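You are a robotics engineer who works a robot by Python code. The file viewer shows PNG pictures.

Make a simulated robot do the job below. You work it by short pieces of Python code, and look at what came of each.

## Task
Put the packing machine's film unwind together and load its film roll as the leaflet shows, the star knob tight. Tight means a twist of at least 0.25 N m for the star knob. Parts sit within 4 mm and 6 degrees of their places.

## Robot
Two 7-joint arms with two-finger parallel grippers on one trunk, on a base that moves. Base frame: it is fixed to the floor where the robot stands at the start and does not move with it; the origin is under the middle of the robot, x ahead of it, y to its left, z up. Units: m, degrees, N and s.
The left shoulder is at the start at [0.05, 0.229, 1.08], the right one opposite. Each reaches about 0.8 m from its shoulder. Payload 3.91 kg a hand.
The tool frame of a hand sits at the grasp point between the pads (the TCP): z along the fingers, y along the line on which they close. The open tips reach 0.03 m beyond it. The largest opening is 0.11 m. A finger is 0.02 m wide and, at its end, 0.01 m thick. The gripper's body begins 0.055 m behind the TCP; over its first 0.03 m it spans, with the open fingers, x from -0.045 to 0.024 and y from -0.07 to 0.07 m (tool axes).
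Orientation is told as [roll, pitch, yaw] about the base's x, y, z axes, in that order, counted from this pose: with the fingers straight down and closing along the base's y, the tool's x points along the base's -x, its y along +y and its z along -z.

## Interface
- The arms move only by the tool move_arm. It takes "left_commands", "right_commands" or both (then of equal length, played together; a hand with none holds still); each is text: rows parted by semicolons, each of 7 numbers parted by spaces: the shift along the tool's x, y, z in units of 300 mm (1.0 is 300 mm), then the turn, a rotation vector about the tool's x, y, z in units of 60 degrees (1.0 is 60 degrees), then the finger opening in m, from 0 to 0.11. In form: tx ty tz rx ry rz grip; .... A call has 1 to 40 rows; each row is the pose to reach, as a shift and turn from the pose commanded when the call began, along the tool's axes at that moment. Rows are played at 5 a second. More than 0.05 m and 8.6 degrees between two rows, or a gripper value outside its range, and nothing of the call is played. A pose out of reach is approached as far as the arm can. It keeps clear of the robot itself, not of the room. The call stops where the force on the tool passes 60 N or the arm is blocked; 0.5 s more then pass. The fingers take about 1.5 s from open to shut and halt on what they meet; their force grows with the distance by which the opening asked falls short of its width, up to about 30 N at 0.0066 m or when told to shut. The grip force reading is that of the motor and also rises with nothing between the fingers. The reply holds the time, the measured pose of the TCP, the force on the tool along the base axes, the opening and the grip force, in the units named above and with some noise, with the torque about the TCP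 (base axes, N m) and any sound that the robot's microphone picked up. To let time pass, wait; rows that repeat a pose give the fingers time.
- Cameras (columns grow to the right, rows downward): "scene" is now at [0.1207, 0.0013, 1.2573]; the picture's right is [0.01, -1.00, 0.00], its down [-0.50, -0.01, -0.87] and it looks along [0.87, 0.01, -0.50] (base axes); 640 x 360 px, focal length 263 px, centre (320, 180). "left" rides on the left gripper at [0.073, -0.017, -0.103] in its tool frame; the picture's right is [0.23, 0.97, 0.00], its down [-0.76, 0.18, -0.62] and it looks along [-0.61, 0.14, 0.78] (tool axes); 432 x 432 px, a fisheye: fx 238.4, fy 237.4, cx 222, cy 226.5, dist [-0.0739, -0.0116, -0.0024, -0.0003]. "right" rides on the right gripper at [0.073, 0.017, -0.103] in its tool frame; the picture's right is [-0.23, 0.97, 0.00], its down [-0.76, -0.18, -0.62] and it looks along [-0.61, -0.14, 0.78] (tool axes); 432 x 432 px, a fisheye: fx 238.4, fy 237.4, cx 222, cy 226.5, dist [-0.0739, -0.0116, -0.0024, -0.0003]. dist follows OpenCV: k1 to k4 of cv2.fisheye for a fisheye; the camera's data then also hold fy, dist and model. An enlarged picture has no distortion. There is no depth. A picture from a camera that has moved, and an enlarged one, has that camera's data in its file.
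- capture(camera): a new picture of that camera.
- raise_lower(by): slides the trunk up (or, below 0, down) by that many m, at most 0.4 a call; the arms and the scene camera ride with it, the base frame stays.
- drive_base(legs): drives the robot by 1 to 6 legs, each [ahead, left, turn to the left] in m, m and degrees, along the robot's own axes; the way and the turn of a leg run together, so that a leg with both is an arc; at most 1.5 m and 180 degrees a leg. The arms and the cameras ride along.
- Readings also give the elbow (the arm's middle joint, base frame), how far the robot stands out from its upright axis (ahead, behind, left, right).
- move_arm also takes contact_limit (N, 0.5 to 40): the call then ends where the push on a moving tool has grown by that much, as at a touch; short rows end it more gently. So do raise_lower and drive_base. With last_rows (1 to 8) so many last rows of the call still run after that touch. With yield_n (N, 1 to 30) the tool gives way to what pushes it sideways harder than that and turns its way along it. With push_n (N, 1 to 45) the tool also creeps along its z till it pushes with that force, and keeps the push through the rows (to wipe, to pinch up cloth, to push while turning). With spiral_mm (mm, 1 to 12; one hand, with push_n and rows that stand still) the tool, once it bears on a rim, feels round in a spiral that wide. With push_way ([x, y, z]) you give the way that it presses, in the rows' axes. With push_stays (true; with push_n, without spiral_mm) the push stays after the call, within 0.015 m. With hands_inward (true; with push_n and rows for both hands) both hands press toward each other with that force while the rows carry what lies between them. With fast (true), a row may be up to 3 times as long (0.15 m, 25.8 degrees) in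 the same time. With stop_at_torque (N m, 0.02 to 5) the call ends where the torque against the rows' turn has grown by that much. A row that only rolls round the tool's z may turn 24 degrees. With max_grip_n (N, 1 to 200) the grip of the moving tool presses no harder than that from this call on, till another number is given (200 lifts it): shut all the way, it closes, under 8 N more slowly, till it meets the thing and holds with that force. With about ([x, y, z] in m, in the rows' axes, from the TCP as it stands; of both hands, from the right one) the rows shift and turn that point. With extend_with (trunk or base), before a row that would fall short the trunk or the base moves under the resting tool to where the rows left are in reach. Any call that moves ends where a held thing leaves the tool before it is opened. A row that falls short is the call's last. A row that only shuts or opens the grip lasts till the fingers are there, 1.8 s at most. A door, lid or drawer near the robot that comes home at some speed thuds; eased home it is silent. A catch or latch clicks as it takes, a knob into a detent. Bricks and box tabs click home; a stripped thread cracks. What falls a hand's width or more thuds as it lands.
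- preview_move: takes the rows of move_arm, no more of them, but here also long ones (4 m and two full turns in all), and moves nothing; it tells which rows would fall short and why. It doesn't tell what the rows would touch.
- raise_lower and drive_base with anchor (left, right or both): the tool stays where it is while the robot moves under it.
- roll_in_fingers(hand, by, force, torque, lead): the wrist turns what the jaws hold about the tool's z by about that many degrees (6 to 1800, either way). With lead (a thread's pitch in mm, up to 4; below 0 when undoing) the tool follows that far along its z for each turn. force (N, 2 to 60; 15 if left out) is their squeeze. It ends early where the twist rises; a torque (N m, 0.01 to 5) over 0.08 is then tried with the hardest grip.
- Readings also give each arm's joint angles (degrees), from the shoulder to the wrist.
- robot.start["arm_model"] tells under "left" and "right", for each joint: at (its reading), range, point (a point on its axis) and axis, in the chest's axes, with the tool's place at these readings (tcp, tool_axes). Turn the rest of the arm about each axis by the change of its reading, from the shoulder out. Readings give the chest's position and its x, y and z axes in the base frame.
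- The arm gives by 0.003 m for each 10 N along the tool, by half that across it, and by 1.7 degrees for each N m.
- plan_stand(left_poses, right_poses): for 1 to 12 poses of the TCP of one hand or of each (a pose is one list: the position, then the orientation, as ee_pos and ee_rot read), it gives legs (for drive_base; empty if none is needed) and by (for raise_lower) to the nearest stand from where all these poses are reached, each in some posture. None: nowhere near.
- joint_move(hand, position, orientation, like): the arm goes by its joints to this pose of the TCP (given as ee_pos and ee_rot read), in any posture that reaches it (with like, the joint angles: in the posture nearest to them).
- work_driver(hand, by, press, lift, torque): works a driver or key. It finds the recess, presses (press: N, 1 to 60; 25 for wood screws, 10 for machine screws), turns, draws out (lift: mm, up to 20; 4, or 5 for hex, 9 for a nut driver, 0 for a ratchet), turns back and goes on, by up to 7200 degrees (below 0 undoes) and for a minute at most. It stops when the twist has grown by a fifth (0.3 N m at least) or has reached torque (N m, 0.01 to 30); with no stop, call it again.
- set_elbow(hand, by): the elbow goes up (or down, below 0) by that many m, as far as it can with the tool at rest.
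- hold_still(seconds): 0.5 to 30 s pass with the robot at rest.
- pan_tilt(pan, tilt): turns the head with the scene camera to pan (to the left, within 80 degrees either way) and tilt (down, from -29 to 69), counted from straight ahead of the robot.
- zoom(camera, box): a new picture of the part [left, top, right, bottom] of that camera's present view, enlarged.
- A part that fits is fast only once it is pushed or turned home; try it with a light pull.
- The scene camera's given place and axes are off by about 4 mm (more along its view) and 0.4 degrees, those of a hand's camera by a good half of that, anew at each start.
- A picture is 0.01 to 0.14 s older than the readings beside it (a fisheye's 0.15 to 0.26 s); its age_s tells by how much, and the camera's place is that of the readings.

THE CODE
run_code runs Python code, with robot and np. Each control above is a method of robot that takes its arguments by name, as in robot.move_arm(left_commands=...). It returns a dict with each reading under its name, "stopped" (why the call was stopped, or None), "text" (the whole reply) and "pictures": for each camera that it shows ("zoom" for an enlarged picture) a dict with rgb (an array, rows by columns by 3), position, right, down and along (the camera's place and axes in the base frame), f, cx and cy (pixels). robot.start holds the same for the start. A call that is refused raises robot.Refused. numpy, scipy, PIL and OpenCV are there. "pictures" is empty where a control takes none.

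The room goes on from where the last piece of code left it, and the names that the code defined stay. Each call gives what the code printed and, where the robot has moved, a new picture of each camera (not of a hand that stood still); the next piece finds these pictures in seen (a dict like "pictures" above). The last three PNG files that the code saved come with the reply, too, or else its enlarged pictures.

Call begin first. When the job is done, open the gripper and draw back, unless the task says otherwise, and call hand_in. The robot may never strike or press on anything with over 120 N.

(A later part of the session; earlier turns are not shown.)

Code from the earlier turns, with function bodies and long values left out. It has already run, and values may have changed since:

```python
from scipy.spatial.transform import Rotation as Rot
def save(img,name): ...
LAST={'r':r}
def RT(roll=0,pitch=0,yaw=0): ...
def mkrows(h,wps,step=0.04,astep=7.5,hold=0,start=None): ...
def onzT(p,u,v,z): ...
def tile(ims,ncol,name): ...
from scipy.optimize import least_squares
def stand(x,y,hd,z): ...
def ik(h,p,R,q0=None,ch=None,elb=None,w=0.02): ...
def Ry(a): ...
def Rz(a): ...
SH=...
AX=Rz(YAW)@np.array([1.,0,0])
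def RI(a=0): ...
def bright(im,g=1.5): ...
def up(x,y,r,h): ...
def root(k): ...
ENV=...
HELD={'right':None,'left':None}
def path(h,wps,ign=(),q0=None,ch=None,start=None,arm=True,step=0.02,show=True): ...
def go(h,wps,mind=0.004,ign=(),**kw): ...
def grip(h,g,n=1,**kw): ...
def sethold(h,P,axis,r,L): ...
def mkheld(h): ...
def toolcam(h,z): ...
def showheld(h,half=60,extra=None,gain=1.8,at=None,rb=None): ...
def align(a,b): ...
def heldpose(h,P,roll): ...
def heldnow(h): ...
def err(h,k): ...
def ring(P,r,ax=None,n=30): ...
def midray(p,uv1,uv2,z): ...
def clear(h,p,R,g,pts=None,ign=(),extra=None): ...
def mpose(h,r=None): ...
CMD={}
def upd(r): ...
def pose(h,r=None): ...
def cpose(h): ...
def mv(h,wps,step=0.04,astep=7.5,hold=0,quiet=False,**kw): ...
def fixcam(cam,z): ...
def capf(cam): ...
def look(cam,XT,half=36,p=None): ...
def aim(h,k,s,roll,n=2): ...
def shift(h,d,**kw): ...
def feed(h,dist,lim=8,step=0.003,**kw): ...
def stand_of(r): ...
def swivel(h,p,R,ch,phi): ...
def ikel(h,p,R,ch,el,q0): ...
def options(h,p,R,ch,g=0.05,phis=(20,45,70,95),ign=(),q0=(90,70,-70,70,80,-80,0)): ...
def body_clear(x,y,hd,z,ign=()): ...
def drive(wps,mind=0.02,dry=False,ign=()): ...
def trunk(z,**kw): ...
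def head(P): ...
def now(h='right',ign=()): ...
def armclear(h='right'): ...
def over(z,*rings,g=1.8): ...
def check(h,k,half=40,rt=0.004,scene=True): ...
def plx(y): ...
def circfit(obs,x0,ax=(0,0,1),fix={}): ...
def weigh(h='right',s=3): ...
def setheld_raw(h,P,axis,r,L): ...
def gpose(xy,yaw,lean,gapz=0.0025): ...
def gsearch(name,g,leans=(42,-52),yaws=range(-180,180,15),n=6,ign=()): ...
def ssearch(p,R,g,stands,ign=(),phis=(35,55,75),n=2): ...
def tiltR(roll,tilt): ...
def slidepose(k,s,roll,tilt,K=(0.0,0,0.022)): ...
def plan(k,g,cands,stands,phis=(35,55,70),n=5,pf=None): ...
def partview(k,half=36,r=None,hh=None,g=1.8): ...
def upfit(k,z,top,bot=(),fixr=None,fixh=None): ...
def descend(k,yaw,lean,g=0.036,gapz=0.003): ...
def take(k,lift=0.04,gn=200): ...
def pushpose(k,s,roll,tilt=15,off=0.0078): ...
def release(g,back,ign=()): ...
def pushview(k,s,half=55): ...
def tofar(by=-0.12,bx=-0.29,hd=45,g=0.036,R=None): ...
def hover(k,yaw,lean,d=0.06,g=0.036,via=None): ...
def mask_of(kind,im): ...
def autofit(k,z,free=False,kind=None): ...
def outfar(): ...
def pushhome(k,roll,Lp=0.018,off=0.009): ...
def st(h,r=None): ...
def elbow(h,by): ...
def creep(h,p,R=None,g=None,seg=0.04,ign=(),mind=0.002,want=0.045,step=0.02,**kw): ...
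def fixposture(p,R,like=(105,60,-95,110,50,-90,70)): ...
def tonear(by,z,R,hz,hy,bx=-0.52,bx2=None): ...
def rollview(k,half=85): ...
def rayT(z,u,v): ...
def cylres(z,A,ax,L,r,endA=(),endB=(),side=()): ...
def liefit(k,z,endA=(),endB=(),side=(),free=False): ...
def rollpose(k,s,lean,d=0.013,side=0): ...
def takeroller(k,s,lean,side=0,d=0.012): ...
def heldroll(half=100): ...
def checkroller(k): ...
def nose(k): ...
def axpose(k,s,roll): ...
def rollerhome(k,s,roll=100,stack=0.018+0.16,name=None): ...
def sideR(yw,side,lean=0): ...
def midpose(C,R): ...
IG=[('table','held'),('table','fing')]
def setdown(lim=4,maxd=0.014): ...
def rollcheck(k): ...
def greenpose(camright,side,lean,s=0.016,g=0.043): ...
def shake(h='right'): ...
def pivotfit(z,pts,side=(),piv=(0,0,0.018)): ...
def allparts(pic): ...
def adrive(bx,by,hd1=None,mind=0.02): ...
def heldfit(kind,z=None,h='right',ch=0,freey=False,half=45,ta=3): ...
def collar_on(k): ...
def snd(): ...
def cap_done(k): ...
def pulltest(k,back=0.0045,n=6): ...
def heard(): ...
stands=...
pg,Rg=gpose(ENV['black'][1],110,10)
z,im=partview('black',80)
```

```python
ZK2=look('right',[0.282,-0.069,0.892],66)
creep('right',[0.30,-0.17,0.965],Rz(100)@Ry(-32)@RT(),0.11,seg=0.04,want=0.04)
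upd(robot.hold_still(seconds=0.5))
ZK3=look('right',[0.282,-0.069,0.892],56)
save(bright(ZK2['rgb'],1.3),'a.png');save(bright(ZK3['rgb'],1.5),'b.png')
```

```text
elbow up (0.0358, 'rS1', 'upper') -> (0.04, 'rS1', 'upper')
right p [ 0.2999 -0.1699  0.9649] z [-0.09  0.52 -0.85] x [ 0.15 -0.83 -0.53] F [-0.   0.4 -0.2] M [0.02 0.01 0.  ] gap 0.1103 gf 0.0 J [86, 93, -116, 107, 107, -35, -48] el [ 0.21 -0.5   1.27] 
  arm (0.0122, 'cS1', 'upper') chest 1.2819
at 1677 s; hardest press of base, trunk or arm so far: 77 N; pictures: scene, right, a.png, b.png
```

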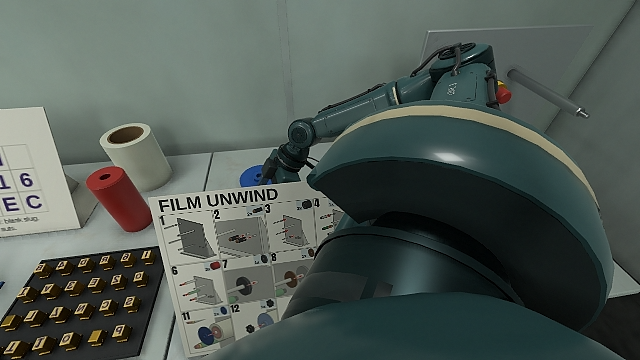

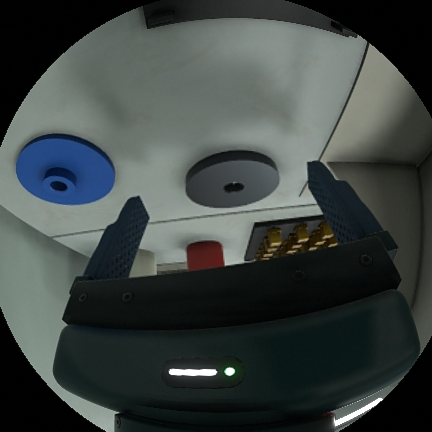

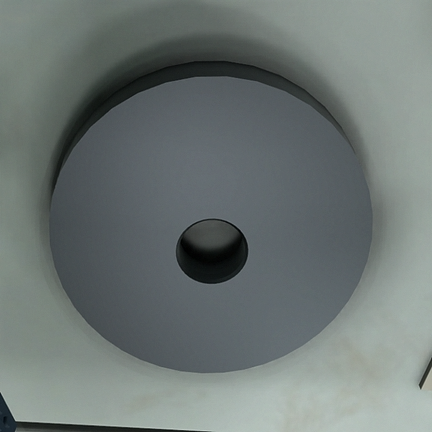

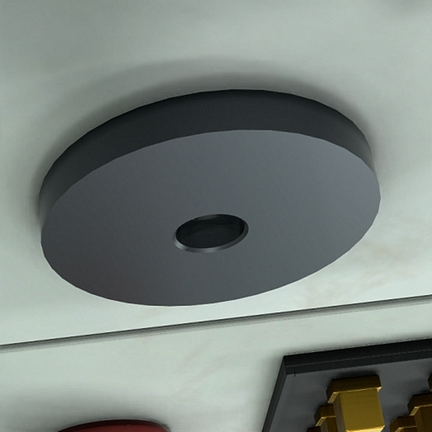

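```python
creep('right',pg-Rg[:,2]*0.07,Rg,0.11,seg=0.04,want=0.0)
def cfit(obs,x0):
    def f(x): return [(np.linalg.norm(onzT(z,u,v,x[2])[:2]-x[:2])-x[3])*1000 for z,pts in obs for u,v in pts]
    s=least_squares(f,x0,x_scale=0.001);print(np.round(s.x,4),np.round(s.fun,1));return s.x
top=cfit([(ZK2,[(50,220),(372,220),(212,373),(205,76)]),(ZK3,[(41,245),(380,195),(170,305),(240,130)])],[0.28,-0.07,0.892,0.05])
hole=cfit([(ZK2,[(176,252),(248,250),(212,219),(212,284)]),(ZK3,[(174,240),(249,227),(215,215),(205,252)])],[0.28,-0.07,0.892,0.011])
for zz in np.arange(0.876,0.895,0.002):
    print(round(zz,3),np.linalg.norm(onzT(ZK3,235,89,zz)[:2]-top[:2]).round(4),np.linalg.norm(onzT(ZK2,210,61,zz)[:2]-top[:2]).round(4))
```

```text
right p [ 0.2873 -0.0832  0.9827] z [-0.06  0.17 -0.98] x [ 0.34 -0.92 -0.18] F [-0.1  0.1  0.2] M [ 0.   -0.01  0.  ] gap 0.1103 gf 0.1 J [91, 70, -111, 101, 91, -60, -26] el [ 0.26 -0.4   1.28] 
  arm (0.0665, 'leaflet', 'upper') chest 1.2819
[ 0.2823 -0.0676  0.8916  0.0503] [ 0.6 -0.6  0.3  0.4 -0.5  0.6 -0.4 -0.4]
[ 0.2822 -0.0677  0.8919  0.0113] [ 0.8 -0.6  0.2  0.1 -0.7  0.8 -0.4 -0.3]
0.876 0.0457 0.0494
0.878 0.0481 0.05
0.88 0.0506 0.0506
0.882 0.0531 0.0512
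0.884 0.0556 0.0518
0.886 0.0581 0.0524
0.888 0.0606 0.053
0.89 0.0631 0.0536
0.892 0.0656 0.0542
0.894 0.0681 0.0548
at 1679 s; hardest press of base, trunk or arm so far: 77 N; pictures: scene, right
```

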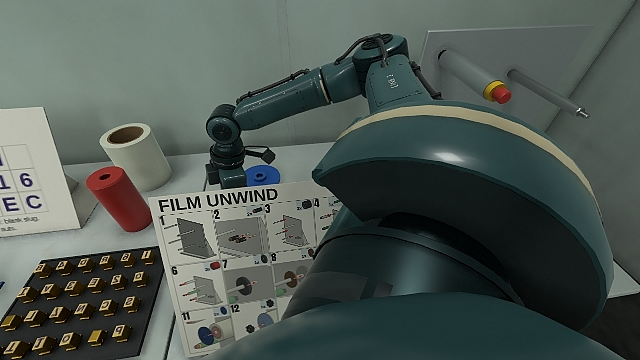

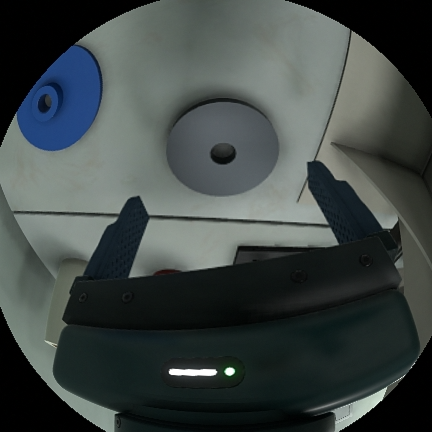

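```python
ENV['black']=up(0.2823,-0.0676,0.05,0.012)
F0=weigh(s=1.5)
z=descend('black',110,10,0.11,gapz=0.002)
z,im=partview('black',110);save(im,'a.png')
```

```text
mean F [-0.46 -0.53 -0.1 ] M [-0.01   0.035  0.01 ]
right p [ 0.2848 -0.0752  0.9427] z [-0.07  0.16 -0.99] x [ 0.34 -0.93 -0.17] F [ 0.2  0.4 -0.3] M [-0.01  0.01  0.02] gap 0.1103 gf 0.0 J [86, 65, -113, 96, 90, -54, -25] el [ 0.26 -0.37  1.27] 
  arm (0.0597, 'leaflet', 'upper') chest 1.2834
right p [ 0.2836 -0.0706  0.9132] z [-0.06  0.17 -0.98] x [ 0.34 -0.92 -0.18] F [-0.5  0.5  0.5] M [0.01 0.01 0.02] gap 0.1103 gf 0.0 J [82, 63, -114, 93, 89, -50, -25] el [ 0.26 -0.36  1.25] 
  arm (0.052, 'leaflet', 'upper') chest 1.2834
at 1685 s; hardest press of base, trunk or arm so far: 77 N; pictures: scene, right, a.png
```

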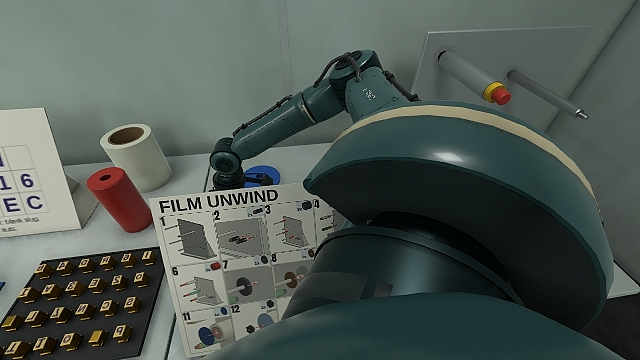

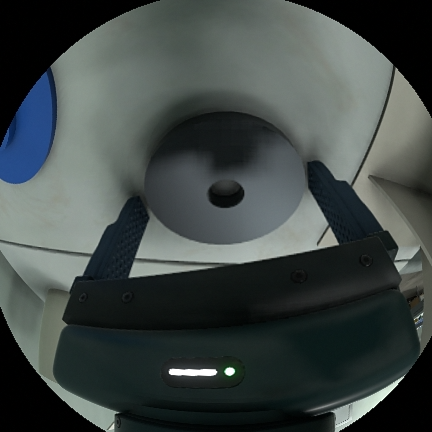

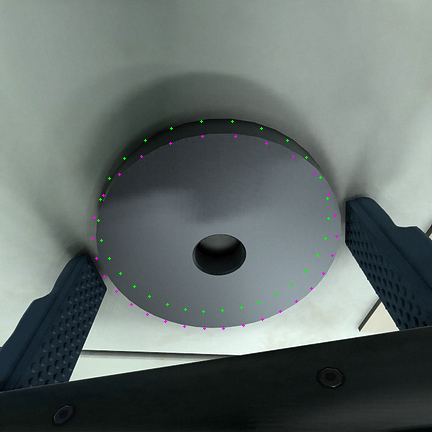

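```python
z=take('black',lift=0.02)
F1=weigh(s=2);print(F1-F0)
z,im=showheld('right',100);save(im,'a.png')
```

```text
right p [ 0.2836 -0.0706  0.9132] z [-0.06  0.16 -0.98] x [ 0.34 -0.92 -0.18] F [-0.1 -0.3  0.7] M [-0.04  0.14  0.08] gap 0.099 gf 29.6 J [82, 63, -114, 93, 89, -50, -25] el [ 0.27 -0.36  1.25] 
raw in-hand [0.0026 0.0002 0.0333] [0.1754 0.     0.9845]
right p [ 0.284  -0.0708  0.9332] z [-0.06  0.16 -0.98] x [ 0.34 -0.92 -0.17] F [-0.2 -0.1 -5.8] M [-0.03 -0.01  0.03] gap 0.099 gf 30.1 J [84, 64, -112, 96, 89, -54, -25] el [ 0.27 -0.37  1.26] 
  arm (0.0575, 'leaflet', 'upper') chest 1.2844
mean F [-0.38  0.33 -6.7 ] M [0.   0.   0.03]
[ 0.0789  0.8566 -6.6   ]
at 1690 s; hardest press of base, trunk or arm so far: 77 N; pictures: scene, right, a.png
```

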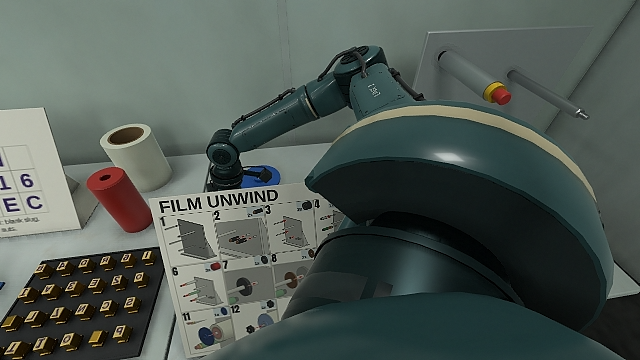

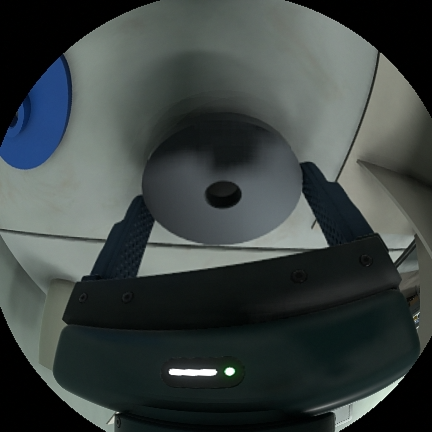

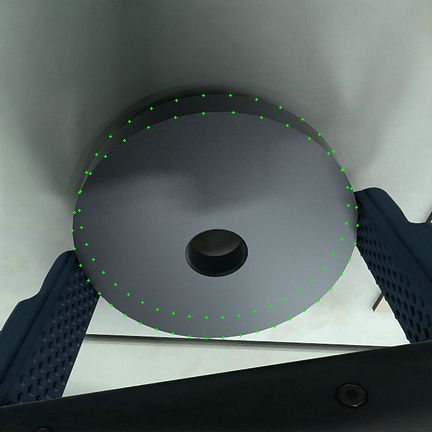

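```python
p,R=cpose('right')
go('right',[(p+[0.015,0.0,0.02],R),(p+[0.0,-0.005,-0.005],R),(p+[0.015,0.0,0.02],R),(p+[0.0,-0.005,-0.005],R),(p,R)],step=0.025,hold=2,ign=IG)
upd(robot.hold_still(seconds=3))
z,im=showheld('right',100);save(im,'a.png')
```

```text
right p [ 0.2841 -0.0708  0.9333] z [-0.06  0.16 -0.98] x [ 0.34 -0.92 -0.17] F [ 0.3 -0.4 -7. ] M [-0.01 -0.03  0.02] gap 0.099 gf 30.5 J [83, 64, -112, 96, 89, -53, -25] el [ 0.27 -0.37  1.26]
at 1695 s; hardest press of base, trunk or arm so far: 77 N; pictures: scene, a.png
```

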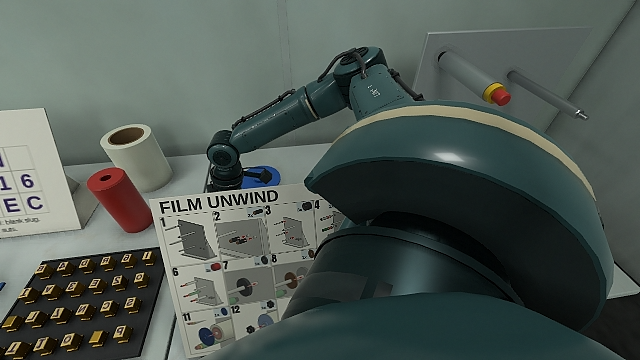

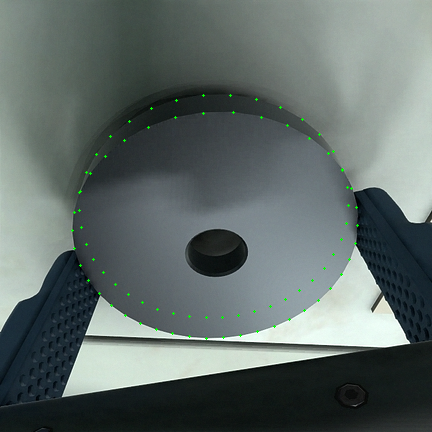

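```python
Lsp=plx(SH['SP'][1])-SH['SP'][0];print(Lsp)
q0=(90,50,-110,100,-30,-40,30)
for s in ((-0.46,-0.54,0,1.25),(-0.42,-0.54,0,1.25),(-0.40,-0.56,0,1.22),(-0.36,-0.56,0,1.25)):
    ch=stand(*s);print(s,body_clear(*s)[:1] if False else '')
    for nm,(p,R) in (('on',heldpose('right',SH['SP']-AX*0.03,90)),('in',heldpose('right',SH['SP']+AX*0.06,90)),('t0',slidepose('SP',0.05,90,44,K=(0.003,0,0.022))),('t1',slidepose('SP',Lsp-0.012,90,44,K=(0.003,0,0.022))),('u0',slidepose('SP',0.05,45,44,K=(0.003,0,0.022))),('u1',slidepose('SP',Lsp-0.012,45,44,K=(0.003,0,0.022)))):
        o=options('right',p,R,ch,0.1,phis=(70,),ign=('SP',),q0=q0)
        print('   ',nm,[(list(a[1]),a[2],a[3]) for a in o],clear('right',p,R,0.1,None,(('plate','fing'),))[0])
```

```text
0.2119313673907028
(-0.46, -0.54, 0, 1.25) 
    on [([np.int64(111), np.int64(59), np.int64(-128), np.int64(113), np.int64(-22), np.int64(-44), np.int64(32)], 19, (0.1913, 'side', 'upper'))] (0.0517, 'SP', 'fing')
    in [([np.int64(102), np.int64(48), np.int64(-119), np.int64(90), np.int64(-24), np.int64(-34), np.int64(37)], 28, (0.1989, 'kS3', 'fore'))] (0.0277, 'SP', 'body')
    t0 [([np.int64(97), np.int64(47), np.int64(-116), np.int64(65), np.int64(39), np.int64(34), np.int64(-30)], 31, (0.2244, 'kS3', 'fore'))] (0.0343, 'SP', 'body')
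    t1 [] (0.0096, 'SP', 'body')
    u0 [([np.int64(111), np.int64(45), np.int64(-120), np.int64(70), np.int64(-40), np.int64(26), np.int64(18)], 27, (0.2433, 'side', 'upper'))] (0.0343, 'SP', 'body')
    u1 [] (0.0096, 'SP', 'body')
(-0.42, -0.54, 0, 1.25) 
    on [([np.int64(116), np.int64(63), np.int64(-133), np.int64(122), np.int64(-22), np.int64(-48), np.int64(31)], 14, (0.1785, 'side', 'upper'))] (0.0517, 'SP', 'fing')
    in [([np.int64(106), np.int64(53), np.int64(-122), np.int64(101), np.int64(-22), np.int64(-39), np.int64(35)], 25, (0.1989, 'kS3', 'fore'))] (0.0277, 'SP', 'body')
    t0 [([np.int64(102), np.int64(55), np.int64(-120), np.int64(78), np.int64(45), np.int64(30), np.int64(-38)], 27, (0.206, 'side', 'upper'))] (0.0343, 'SP', 'body')
    t1 [] (0.0096, 'SP', 'body')
    u0 [([np.int64(117), np.int64(51), np.int64(-124), np.int64(83), np.int64(-48), np.int64(22), np.int64(28)], 23, (0.2185, 'side', 'upper'))] (0.0343, 'SP', 'body')
    u1 [] (0.0096, 'SP', 'body')
(-0.4, -0.56, 0, 1.22) 
    on [([np.int64(123), np.int64(62), np.int64(-135), np.int64(128), np.int64(-14), np.int64(-51), np.int64(27)], 12, (0.161, 'side', 'upper'))] (0.0517, 'SP', 'fing')
    in [([np.int64(112), np.int64(53), np.int64(-124), np.int64(107), np.int64(-14), np.int64(-42), np.int64(29)], 23, (0.1908, 'side', 'upper'))] (0.0277, 'SP', 'body')
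    t0 [([np.int64(109), np.int64(57), np.int64(-124), np.int64(87), np.int64(51), np.int64(25), np.int64(-42)], 23, (0.1794, 'side', 'upper'))] (0.0343, 'SP', 'body')
    t1 [] (0.0096, 'SP', 'body')
    u0 [([np.int64(124), np.int64(51), np.int64(-126), np.int64(89), np.int64(-57), np.int64(23), np.int64(40)], 21, (0.1968, 'side', 'upper'))] (0.0343, 'SP', 'body')
    u1 [] (0.0096, 'SP', 'body')
(-0.36, -0.56, 0, 1.25) 
    on [([np.int64(121), np.int64(66), np.int64(-140), np.int64(135), np.int64(-22), np.int64(-57), np.int64(28)], 7, (0.151, 'side', 'upper'))] (0.0517, 'SP', 'fing')
    in [([np.int64(110), np.int64(57), np.int64(-127), np.int64(116), np.int64(-20), np.int64(-48), np.int64(30)], 20, (0.1769, 'side', 'upper'))] (0.0277, 'SP', 'body')
    t0 [([np.int64(109), np.int64(62), np.int64(-127), np.int64(96), np.int64(60), np.int64(25), np.int64(-55)], 20, (0.1616, 'side', 'upper'))] (0.0343, 'SP', 'body')
    t1 [([np.int64(92), np.int64(35), np.int64(-112), np.int64(45), np.int64(33), np.int64(39), np.int64(-21)], 35, (0.1154, 'plate', 'fore'))] (0.0096, 'SP', 'body')
    u0 [([np.int64(127), np.int64(57), np.int64(-131), np.int64(100), np.int64(-71), np.int64(18), np.int64(52)], 16, (0.1765, 'side', 'upper'))] (0.0343, 'SP', 'body')
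    u1 [([np.int64(105), np.int64(33), np.int64(-115), np.int64(51), np.int64(-34), np.int64(31), np.int64(12)], 32, (0.1158, 'plate', 'fore'))] (0.0096, 'SP', 'body')
at 1695 s; hardest press of base, trunk or arm so far: 77 N; pictures: none, as the robot has not moved
```

```python
def ppose(s,roll,tilt,dz=0.0):   # two finger tip edges push at depth s, level with the spindle axis
    R=tiltR(roll,tilt);return SH['SP']+AX*s+[0,0,dz]-R@np.array([0.01,0,0.03]),R
def qtrace(wps,s,start,q0,g,ign=()):
    ch=stand(*s);rows=mkrows('right',wps,0.02,7.5,start=start);q=q0;out=[];cl=[]
    for r in rows:
        p=start[0]+start[1]@np.array(r[:3])*0.3;R=start[1]@Rot.from_rotvec(np.radians(np.array(r[3:6])*60)).as_matrix()
        q,e,ea,pts=ik('right',p,R,q,ch);out.append(list(q)+[e]);cl.append(clear('right',p,R,g,pts,ign)[0])
    out=np.array(out);return out,min(cl)
for s in ((-0.38,-0.56,0,1.283),(-0.38,-0.56,0,1.23),(-0.35,-0.56,0,1.283)):
  for roll in (0,20,40):
    st0=heldpose('right',SH['SP']+AX*0.05,90)
    q0=options('right',*st0,stand(*s),0.1,phis=(70,),q0=(100,50,-120,100,-25,-40,30))[0][1]
    w=[(st0[0]-AX*0.03,st0[1],0.05),(*ppose(0.02,roll+20,20),0.05),(*ppose(0.03,roll,44),0.05),(*ppose(Lsp-0.012,roll,44),0.05)]
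    o,c=qtrace(w,s,st0,q0,0.05,(('plate','fing'),))
    print(s,roll,'min|J6|',np.abs(o[:,5]).min(),'end',o[-1].round(3),'maxerr',o[:,7].max(),c)
```

```text
(-0.38, -0.56, 0, 1.283) 0 min|J6| 34.6 end [ 110.7   19.8 -129.    51.   101.3  -38.3 -146.     0. ] maxerr 0.0 (0.0101, 'SP', 'body')
(-0.38, -0.56, 0, 1.283) 20 min|J6| 23.0 end [ 105.9   26.8 -118.6   50.1  115.3  -34.3 -154.2    0. ] maxerr 0.0 (0.0101, 'SP', 'body')
(-0.38, -0.56, 0, 1.283) 40 min|J6| 8.4 end [  96.4   32.3 -101.3   47.8  126.4  -34.2 -163.1    0. ] maxerr 0.0 (0.0101, 'SP', 'body')
(-0.38, -0.56, 0, 1.23) 0 min|J6| 35.8 end [ 114.3   18.6 -127.4   47.1  106.5  -43.8 -151.9    0. ] maxerr 0.0 (0.0101, 'SP', 'body')
(-0.38, -0.56, 0, 1.23) 20 min|J6| 23.8 end [ 110.3   25.3 -118.2   46.6  118.9  -40.1 -156.6    0. ] maxerr 0.0 (0.0101, 'SP', 'body')
(-0.38, -0.56, 0, 1.23) 40 min|J6| 11.6 end [ 103.1   30.8 -105.7   45.5  130.6  -38.3 -162.3    0. ] maxerr 0.0 (0.0101, 'SP', 'body')
(-0.35, -0.56, 0, 1.283) 0 min|J6| 35.0 end [ 116.6   23.9 -133.2   64.2   95.3  -36.4 -135.5    0. ] maxerr 0.0 (0.0101, 'SP', 'body')
(-0.35, -0.56, 0, 1.283) 20 min|J6| 23.8 end [ 111.6   31.9 -124.1   63.5  109.5  -30.5 -144.     0. ] maxerr 0.0 (0.0101, 'SP', 'body')
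(-0.35, -0.56, 0, 1.283) 40 min|J6| 12.6 end [ 101.4   38.7 -108.8   61.6  124.4  -28.5 -155.5    0. ] maxerr 0.0 (0.0101, 'SP', 'body')
at 1695 s; hardest press of base, trunk or arm so far: 77 N; pictures: none, as the robot has not moved
```

```python
creep('right',[0.32,-0.07,1.06],Rz(100)@Ry(-10)@RT(),seg=0.05,want=0.05,step=0.015)
creep('right',[0.36,-0.06,1.18],Rz(60)@Ry(-25)@RT(),seg=0.05,want=0.05,step=0.015)
creep('right',[0.36,-0.04,1.27],RT(0,-45,20),seg=0.05,want=0.05,step=0.015)
upd(robot.hold_still(seconds=0.5))
z,im=showheld('right',100);save(im,'a.png');now()
```

```text
right p [ 0.32   -0.0701  1.0598] z [-0.03  0.17 -0.98] x [ 0.17 -0.97 -0.18] F [ 0.6  0.1 -6.8] M [-0.04 -0.    0.02] gap 0.099 gf 29.5 J [99, 70, -107, 97, 95, -71, -19] el [ 0.26 -0.39  1.29] 
  arm (0.0787, 'leaflet', 'upper') chest 1.2815
right p [ 0.3597 -0.0599  1.1801] z [ 0.22  0.37 -0.9 ] x [-0.45 -0.79 -0.43] F [-0.7  0.6 -6.7] M [-0.04  0.06 -0.05] gap 0.099 gf 30.2 J [107, 75, -98, 101, 86, -74, 22] el [ 0.25 -0.42  1.32] 
  arm (0.0914, 'leaflet', 'upper') chest 1.2861
right p [ 0.36   -0.0402  1.27  ] z [ 0.66  0.24 -0.71] x [-0.66 -0.25 -0.71] F [-0.3  0.3 -6.7] M [-0.05  0.12  0.05] gap 0.099 gf 30.0 J [117, 66, -100, 109, 62, -89, 74] el [ 0.26 -0.38  1.34] 
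  arm (0.1066, 'leaflet', 'upper') chest 1.2822
clear now [(0.1066, 'leaflet', 'upper'), (0.1277, 'leaflet', 'cam'), (0.1364, 'lg2', 'upper')]
at 1706 s; hardest press of base, trunk or arm so far: 77 N; pictures: scene, right, a.png
```

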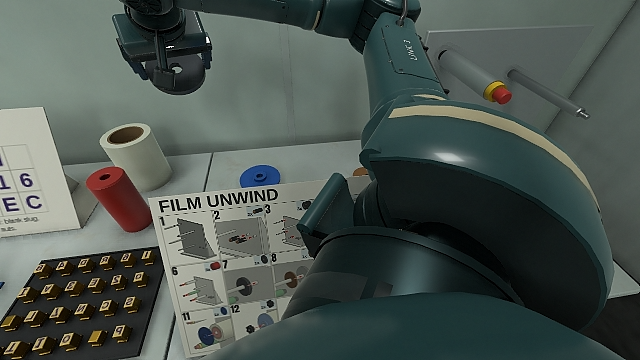

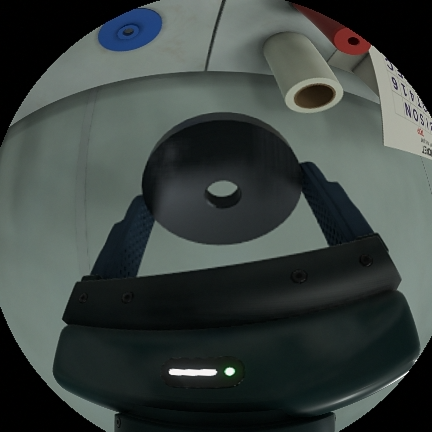

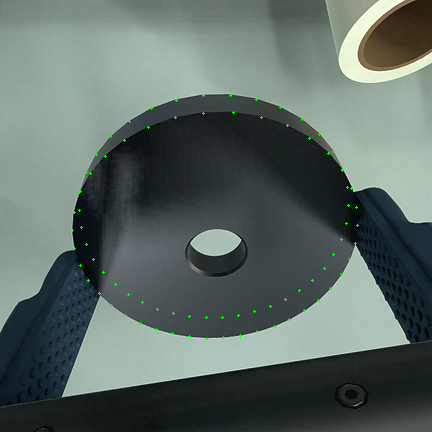

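```python
pa,Ra=heldpose('right',SH['SP']-AX*0.05,90)
tonear(-0.55,1.283,Ra,1.21,-0.79,bx=-0.50,bx2=-0.44)
head([0.3,-0.78,1.15])
go('right',[heldpose('right',SH['SP']-AX*0.03,90)],step=0.012,hold=2)
upd(robot.hold_still(seconds=0.5));err('right','SP')
z=check('right','SP',half=60,rt=0.005)
```

```text
drive clearance (0.066, 'leaflet', 'right held')
base [-0.504 -0.238] -0.9 None
drive clearance (0.047, 'bin', 'legs')
base [-0.503 -0.536] -0.1 None
chest z 1.283 None
drive clearance (0.0349, 'SP', 'right held')
base [-0.44  -0.541] -0.2 None
right p [ 0.139  -0.7906  1.211 ] z [0.98 0.19 0.  ] x [ 0.19 -0.98  0.  ] F [-0.5 -0.5 -5.9] M [0.01 0.18 0.01] gap 0.099 gf 29.8 J [92, 65, -107, 117, -21, -43, 20] el [-0.24 -1.04  1.28] 
right p [ 0.1375 -0.791   1.1888] z [0.98 0.19 0.  ] x [ 0.19 -0.98 -0.  ] F [-0.6 -0.4 -6.1] M [-0.03  0.2   0.02] gap 0.099 gf 30.1 J [88, 65, -106, 116, -26, -44, 24] el [-0.24 -1.04  1.27] 
  SP: depth -30.1 mm, to plate 242.1; lateral y,z [ 0.3 -0.7] angle y,z [0.15 0.18]
at 1727 s; hardest press of base, trunk or arm so far: 77 N; pictures: scene, right, left, a.png
```

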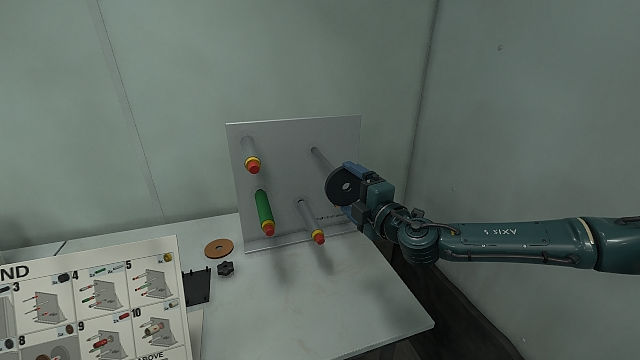

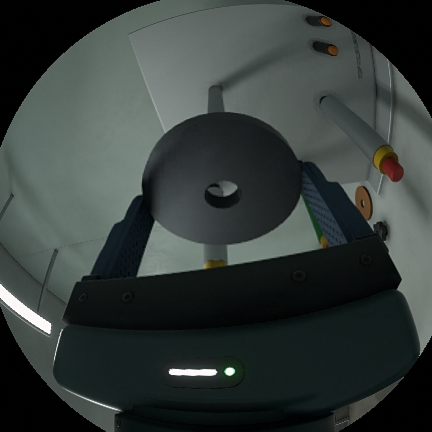

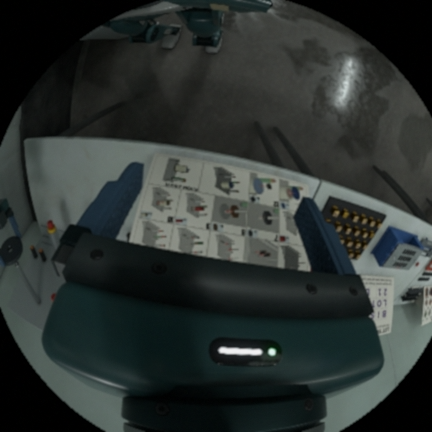

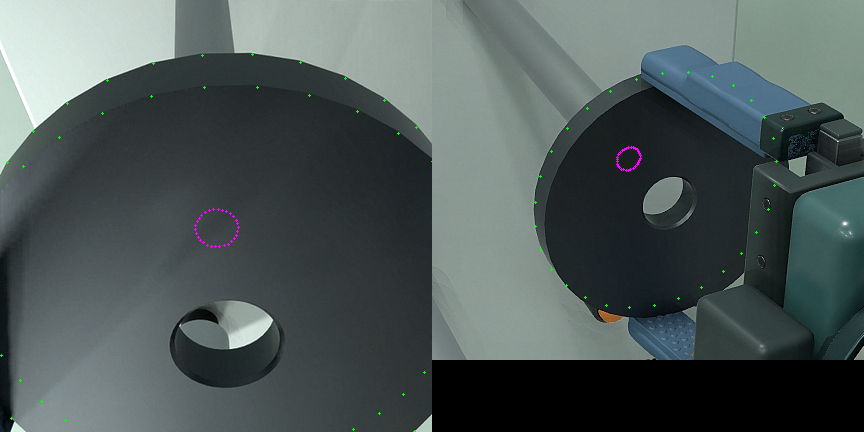

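```python
aim('right','SP',-0.008,90)
feed('right',0.020,6,0.002);err('right','SP')
upd(robot.hold_still(seconds=0.5))
z=check('right','SP',half=36,rt=0.005)
```

```text
SP: depth -7.9 mm, to plate 219.8; lateral y,z [-0.1 -0.1] angle y,z [ 0.15 -0.12]
right p [ 0.1796 -0.791   1.1896] z [ 0.98  0.19 -0.  ] x [ 0.19 -0.98 -0.  ] F [-0.1 -0.2 -6. ] M [-0.03  0.18  0.01] gap 0.099 gf 29.9 J [88, 60, -104, 107, -25, -40, 24] el [-0.22 -1.03  1.27] 
  SP: depth 12.0 mm, to plate 200.0; lateral y,z [-0.1 -0.1] angle y,z [ 0.15 -0.12]
at 1733 s; hardest press of base, trunk or arm so far: 77 N; pictures: scene, right, a.png
```

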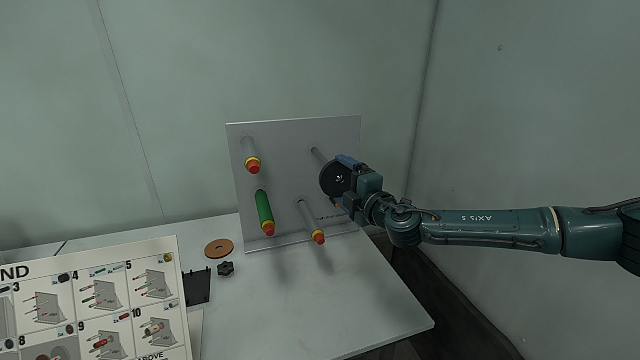

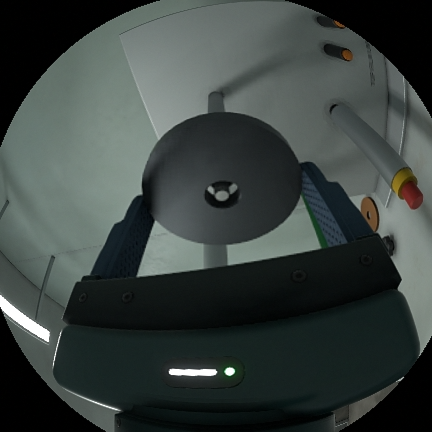

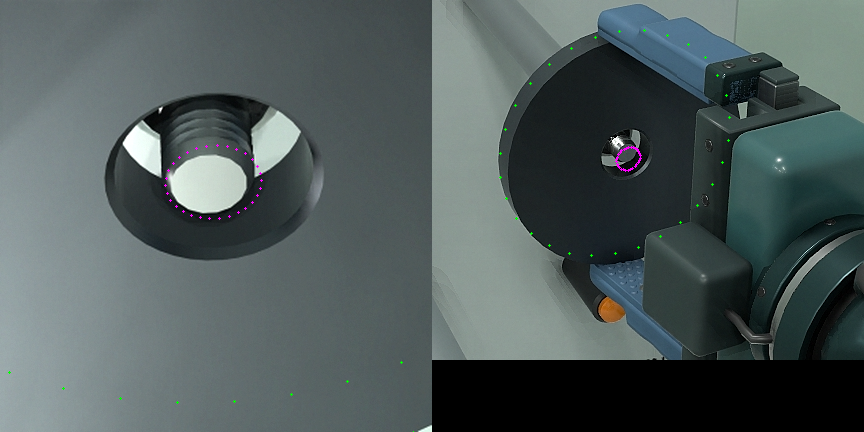

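```python
shift('right',[0,0,0.0004],quiet=True)
feed('right',0.022,8,0.0015);s,lat=err('right','SP')
if not LAST['r']['stopped']:
    feed('right',0.062-s,10,0.003);s,lat=err('right','SP')
upd(robot.hold_still(seconds=0.5))
z=check('right','SP',half=60,rt=0.005);now(ign=(('SP','held'),))
```

```text
right p [ 0.2016 -0.7907  1.1903] z [ 0.98  0.19 -0.  ] x [ 0.19 -0.98 -0.  ] F [-0.8 -1.1 -6.7] M [-0.04  0.18 -0.04] gap 0.099 gf 30.1 J [90, 56, -106, 102, -25, -38, 26] el [-0.2  -1.02  1.28] 
  SP: depth 33.9 mm, to plate 178.0; lateral y,z [-0.1  0.6] angle y,z [ 0.15 -0.12]
right p [ 0.2298 -0.7908  1.1901] z [ 0.98  0.19 -0.  ] x [ 0.19 -0.98 -0.  ] F [ 0.1  0.  -7.1] M [ 0.    0.26 -0.02] gap 0.099 gf 30.4 J [89, 53, -104, 94, -25, -34, 28] el [-0.18 -1.    1.27] 
  SP: depth 62.2 mm, to plate 149.8; lateral y,z [-0.4  0.4] angle y,z [ 0.15 -0.21]
clear now [(0.0258, 'SP', 'body'), (0.0389, 'SP', 'fing'), (0.0584, 'SP', 'wrist')]
at 1740 s; hardest press of base, trunk or arm so far: 77 N; pictures: scene, right, a.png
```

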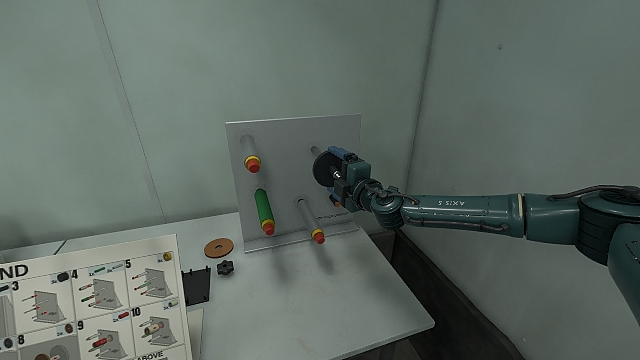

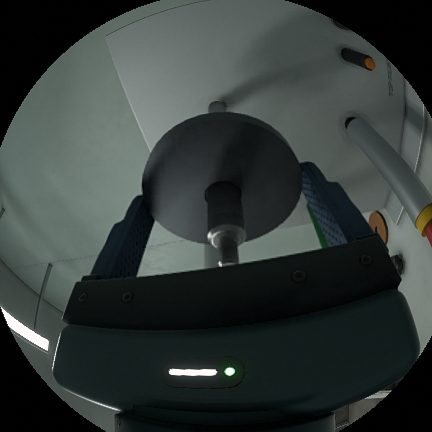

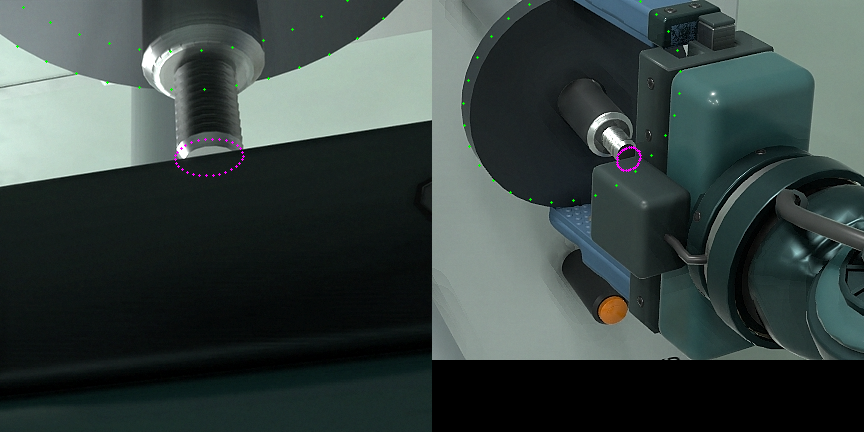

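```python
def disc_tilt(s_lead,th,r,roll=5,bx=-0.37):
    grip('right',0.11);HELD['right']=None
    ENV['disc']=('cyl',SH['SP']+AX*(s_lead-th),SH['SP']+AX*s_lead,r)
    p,R=cpose('right');go('right',[(p-AX*0.035,R)],step=0.01,mind=0.001,quiet=True)
    p,R=cpose('right')
    w=[(p,R,0.055),(*ppose(0.022,roll+35,18),0.055),(*ppose(0.030,roll,44),0.055)]
    path('right',w)
    go('right',w,step=0.02,astep=5,hold=2)
    adrive(bx,-0.55)
    upd(robot.hold_still(seconds=0.5))
    z=look('right',SH['SP']+AX*(s_lead-th),90);zs=look('scene',SH['SP']+AX*0.04,50)
    tile([over(z,ring(SH['SP']+AX*(s_lead-th),r),g=1.5),bright(zs['rgb'],1.3)[:,104:536]],2,'a.png')
disc_tilt(0.062,0.012,0.05)
```

```text
right p [ 0.2298 -0.7908  1.1901] z [ 0.98  0.19 -0.  ] x [ 0.19 -0.98  0.  ] F [ 0.3  0.1 -0.1] M [0.03 0.02 0.01] gap 0.1104 gf 0.0 J [88, 52, -104, 94, -26, -34, 28] el [-0.19 -1.    1.27] 
path 14 [(0.0157, ('SP', 'fing'), 10), (0.02, ('disc', 'fing'), 13), (0.0563, ('SP', 'body'), 11)] ikerr 0 margin 2 q [ 130.6   35.1 -142.9   90.    85.7  -30.8 -118.6]
right p [ 0.2021 -0.7884  1.2034] z [ 0.72  0.07 -0.69] x [ 0.7  -0.06  0.72] F [0.4 0.5 0.4] M [-0.01  0.01  0.03] gap 0.0552 gf 0.1 J [125, 40, -134, 90, 80, -37, -119] el [-0.18 -0.95  1.41] 
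body (-0.006, 'disc', 'right fing')
base [-0.368 -0.55 ] -0.4 None
right p [ 0.2018 -0.7878  1.2034] z [ 0.72  0.07 -0.69] x [ 0.69 -0.06  0.72] F [-0.1 -0.2  0.3] M [-0.03 -0.04  0.  ] gap 0.0552 gf 0.1 J [132, 47, -135, 108, 69, -43, -106] el [-0.15 -1.    1.42]
at 1752 s; hardest press of base, trunk or arm so far: 77 N; pictures: scene, right, left, a.png
```

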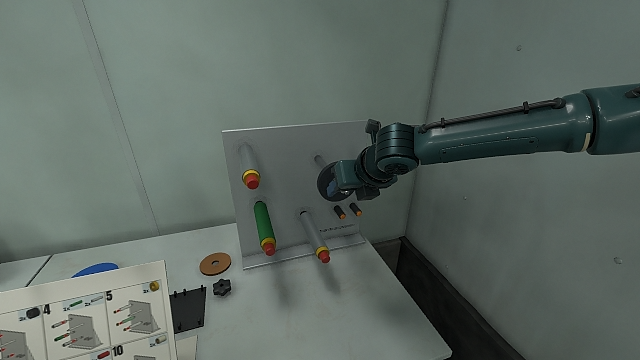

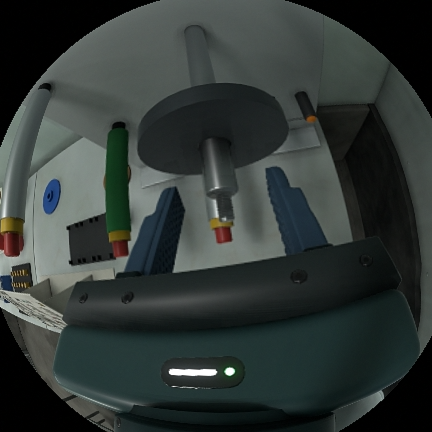

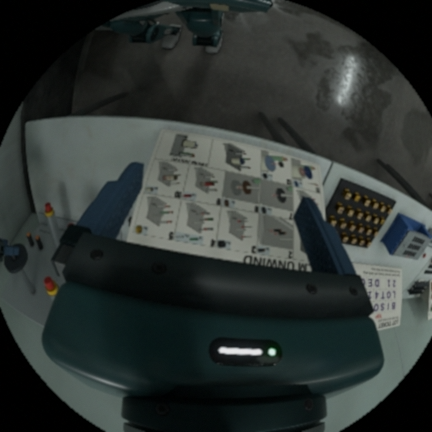

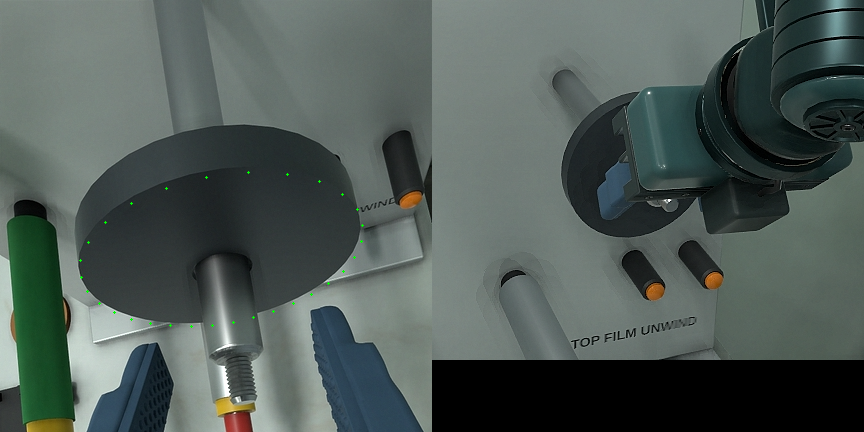

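```python
def tipdepth():
    p,R=pose('right');E=p+R@np.array([0.01,0,0.03]);d=E-SH['SP'];s=d@AX
    print(f'  tip depth {s*1000:.1f}, to plate {(plx(E[1])-E[0])*1000:.1f}, lat',np.round((d-s*AX)[1:]*1000,1));return s
ENV.pop('disc')
d,bad,q=path('right',[ppose(Lsp-0.012,5,44,0.002)],ign=(('plate','fing'),))
assert d>0.005 and bad<0.003
mv('right',[ppose(0.04,5,44,0.002)],step=0.005,hold=2,quiet=True)
mv('right',[ppose(0.125,5,44,0.002)],step=0.004,contact_limit=10);tipdepth()
upd(robot.hold_still(seconds=0.5))
z=look('right',SH['SP']+AX*0.12,90);zs=look('scene',SH['SP']+AX*0.06,45)
tile([bright(z['rgb'],1.5),bright(zs['rgb'],1.5)[:,104:536]],2,'a.png')
```

```text
path 9 [(0.0107, ('SP', 'body'), 3), (0.0169, ('SP', 'fing'), 0), (0.05, ('SP', 'wrist'), 4)] ikerr 0 margin 13 q [ 109.1   25.5 -121.4   54.7   97.8  -39.  -145.7]
right p [ 0.2941 -0.7886  1.2056] z [ 0.72  0.07 -0.69] x [ 0.69 -0.06  0.72] F [-2.   0.3  1.2] M [ 0.02 -0.02 -0.01] gap 0.0552 gf 0.6 J [116, 39, -121, 83, 79, -43, -125] el [-0.09 -0.96  1.38] 
  tip depth 121.8, to plate 90.2, lat [-1.   2.4]
at 1758 s; hardest press of base, trunk or arm so far: 77 N; pictures: scene, right, a.png
```

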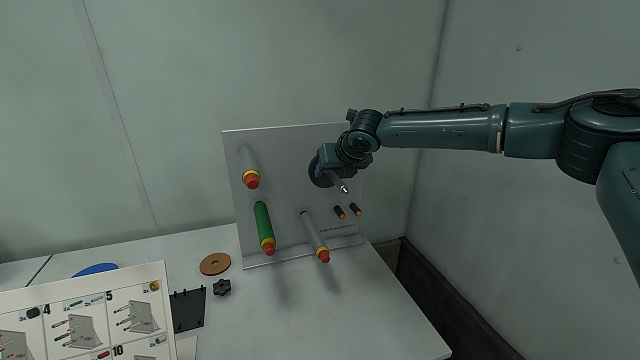

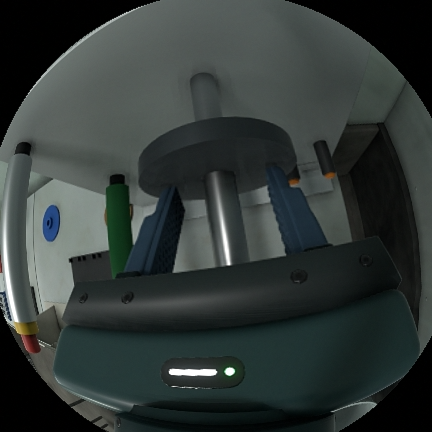

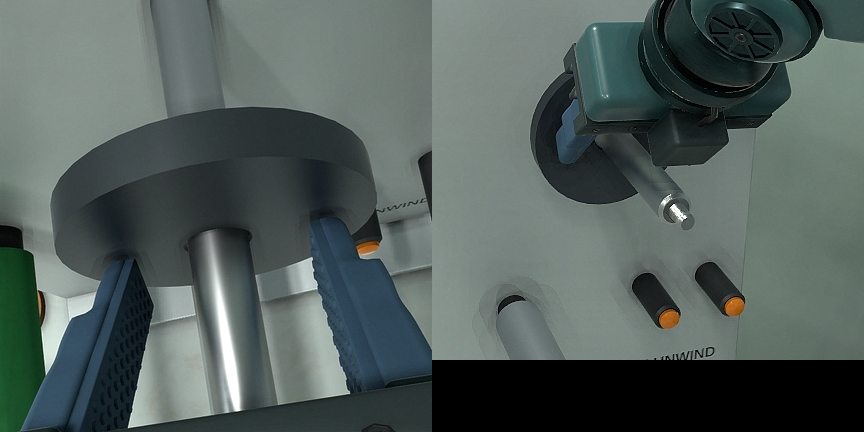

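```python
mv('right',[ppose(Lsp-0.020,5,44,0.002)],step=0.004,contact_limit=10);tipdepth()
if not LAST['r']['stopped']:
    feed('right',0.016,12,0.001);tipdepth();print(heard())
upd(robot.hold_still(seconds=0.5))
z=look('right',root('SP')-AX*0.012,90);zs=look('scene',root('SP')-AX*0.02,40)
tile([over(z,ring(root('SP')-AX*0.012,0.05),ring(root('SP'),0.05),g=1.8),bright(zs['rgb'],1.5)[:,104:536]],2,'a.png')
```

```text
right p [ 0.3646 -0.787   1.2053] z [ 0.72  0.07 -0.69] x [ 0.7  -0.05  0.72] F [-2.6 -0.8  0.7] M [-0.01  0.01  0.02] gap 0.0552 gf 0.0 J [108, 28, -116, 57, 92, -42, -144] el [-0.05 -0.91  1.36] 
  tip depth 192.3, to plate 19.7, lat [0.1 2. ]
right p [ 0.3734 -0.7856  1.2053] z [ 0.72  0.07 -0.7 ] x [ 0.7  -0.06  0.71] F [-4.1 -1.5  1.8] M [-0.06 -0.02 -0.01] gap 0.0552 gf 0.0 J [106, 26, -115, 54, 93, -42, -146] el [-0.05 -0.9   1.35] stopped in row 13 (right hand): the force on the tool changed by as much as was asked; the commanded pose now 
  tip depth 201.0, to plate 10.9, lat [1.2 1.9]
[]
at 1766 s; hardest press of base, trunk or arm so far: 77 N; pictures: scene, right, a.png
```

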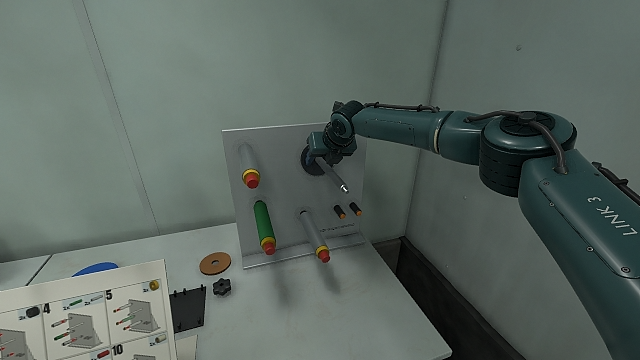

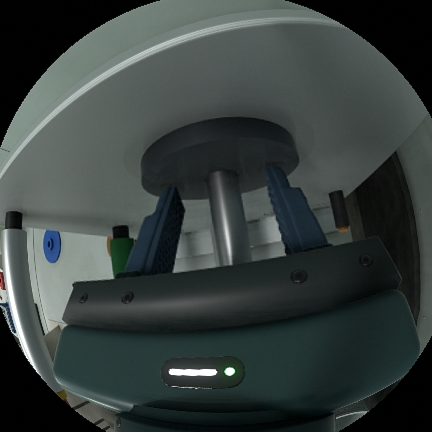

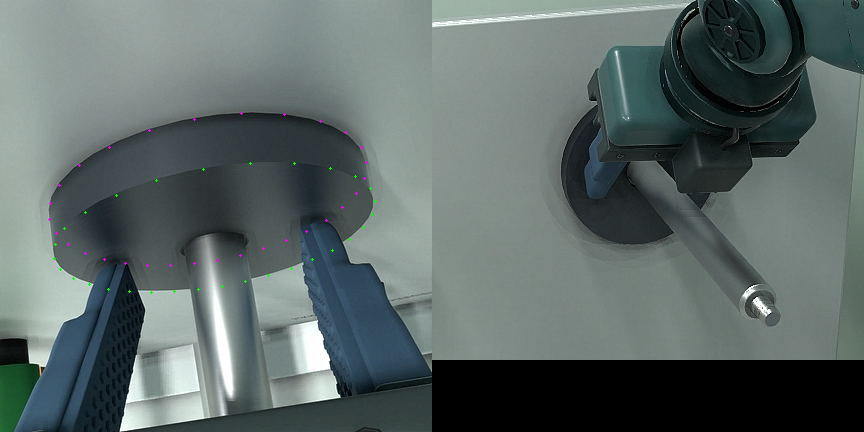

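```python
feed('right',0.005,15,0.0005);tipdepth();print(heard())
CMD.clear()
ENV['dblack']=('cyl',root('SP')-AX*0.012,root('SP'),0.05)
p,R=cpose('right');mv('right',[(p-AX*0.03,R)],step=0.01,quiet=True)
def disc_out():
    go('right',[ppose(0.05,5,44,0.01)],step=0.02,quiet=True)
    adrive(-0.46,-0.54)
    w=[ppose(-0.02,5,44,0.02),ppose(-0.06,45,20,0.02),(SH['SP']-AX*0.12+[0,0.02,0.03],RI(90))]
    go('right',w,step=0.02,astep=5,hold=2)
disc_out()
upd(robot.hold_still(seconds=0.5))
z=look('right',root('SP')-AX*0.012,60)
save(over(z,ring(root('SP')-AX*0.012,0.05),ring(root('SP'),0.05),g=1.5),'a.png')
stands=[(-0.262,-0.24,55,1.283),(-0.258,-0.20,55,1.283),(-0.255,-0.17,50,1.283),(-0.268,-0.18,32,1.283)]
print(gsearch('brown',0.10,leans=(10,25,44),yaws=range(-180,180,15),n=12))
```

```text
right p [ 0.3735 -0.7855  1.2052] z [ 0.72  0.07 -0.7 ] x [ 0.7  -0.05  0.71] F [-16.6  -0.9   1.7] M [ 0.02  0.19 -0.02] gap 0.0552 gf 0.0 J [106, 26, -114, 53, 93, -43, -147] el [-0.04 -0.9   1.35] 
  tip depth 201.1, to plate 10.8, lat [1.4 1.8]
[]
body (0.0125, 'SP', 'right fing')
base [-0.465 -0.542] -0.3 None
right p [ 0.2225 -0.7896  1.2137] z [ 0.72  0.07 -0.7 ] x [ 0.7  -0.06  0.71] F [0.7 0.4 0.1] M [-0.01  0.02 -0.02] gap 0.0552 gf 0.2 J [114, 38, -119, 76, 84, -43, -133] el [-0.17 -0.94  1.38] 
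right p [ 0.0807 -0.7686  1.2201] z [1.   0.01 0.  ] x [ 0.01 -1.   -0.  ] F [-0.2  0.3  0.5] M [ 0.01 -0.01 -0.01] gap 0.0552 gf 0.1 J [76, 62, -87, 127, -13, -64, 4] el [-0.26 -1.03  1.24] 
[(0.0244, -45, 25, 'foot', 'fing'), (0.0238, -135, 44, 'rack', 'fing'), (0.0238, -135, 25, 'rack', 'fing'), (0.0228, -45, 10, 'plate', 'body'), (0.0205, -60, 10, 'knob', 'fing'), (0.0196, -75, 25, 'knob', 'fing'), (0.0196, -75, 10, 'knob', 'fing'), (0.019, -75, 44, 'rack', 'fing'), (0.0189, -150, 44, 'foot', 'fing'), (0.0188, -60, 25, 'knob', 'fing'), (0.0183, -120, 10, 'rack', 'fing'), (0.0179, -105, 10, 'rack', 'fing')]
at 1780 s; hardest press of base, trunk or arm so far: 77 N; pictures: scene, right, left, a.png
```

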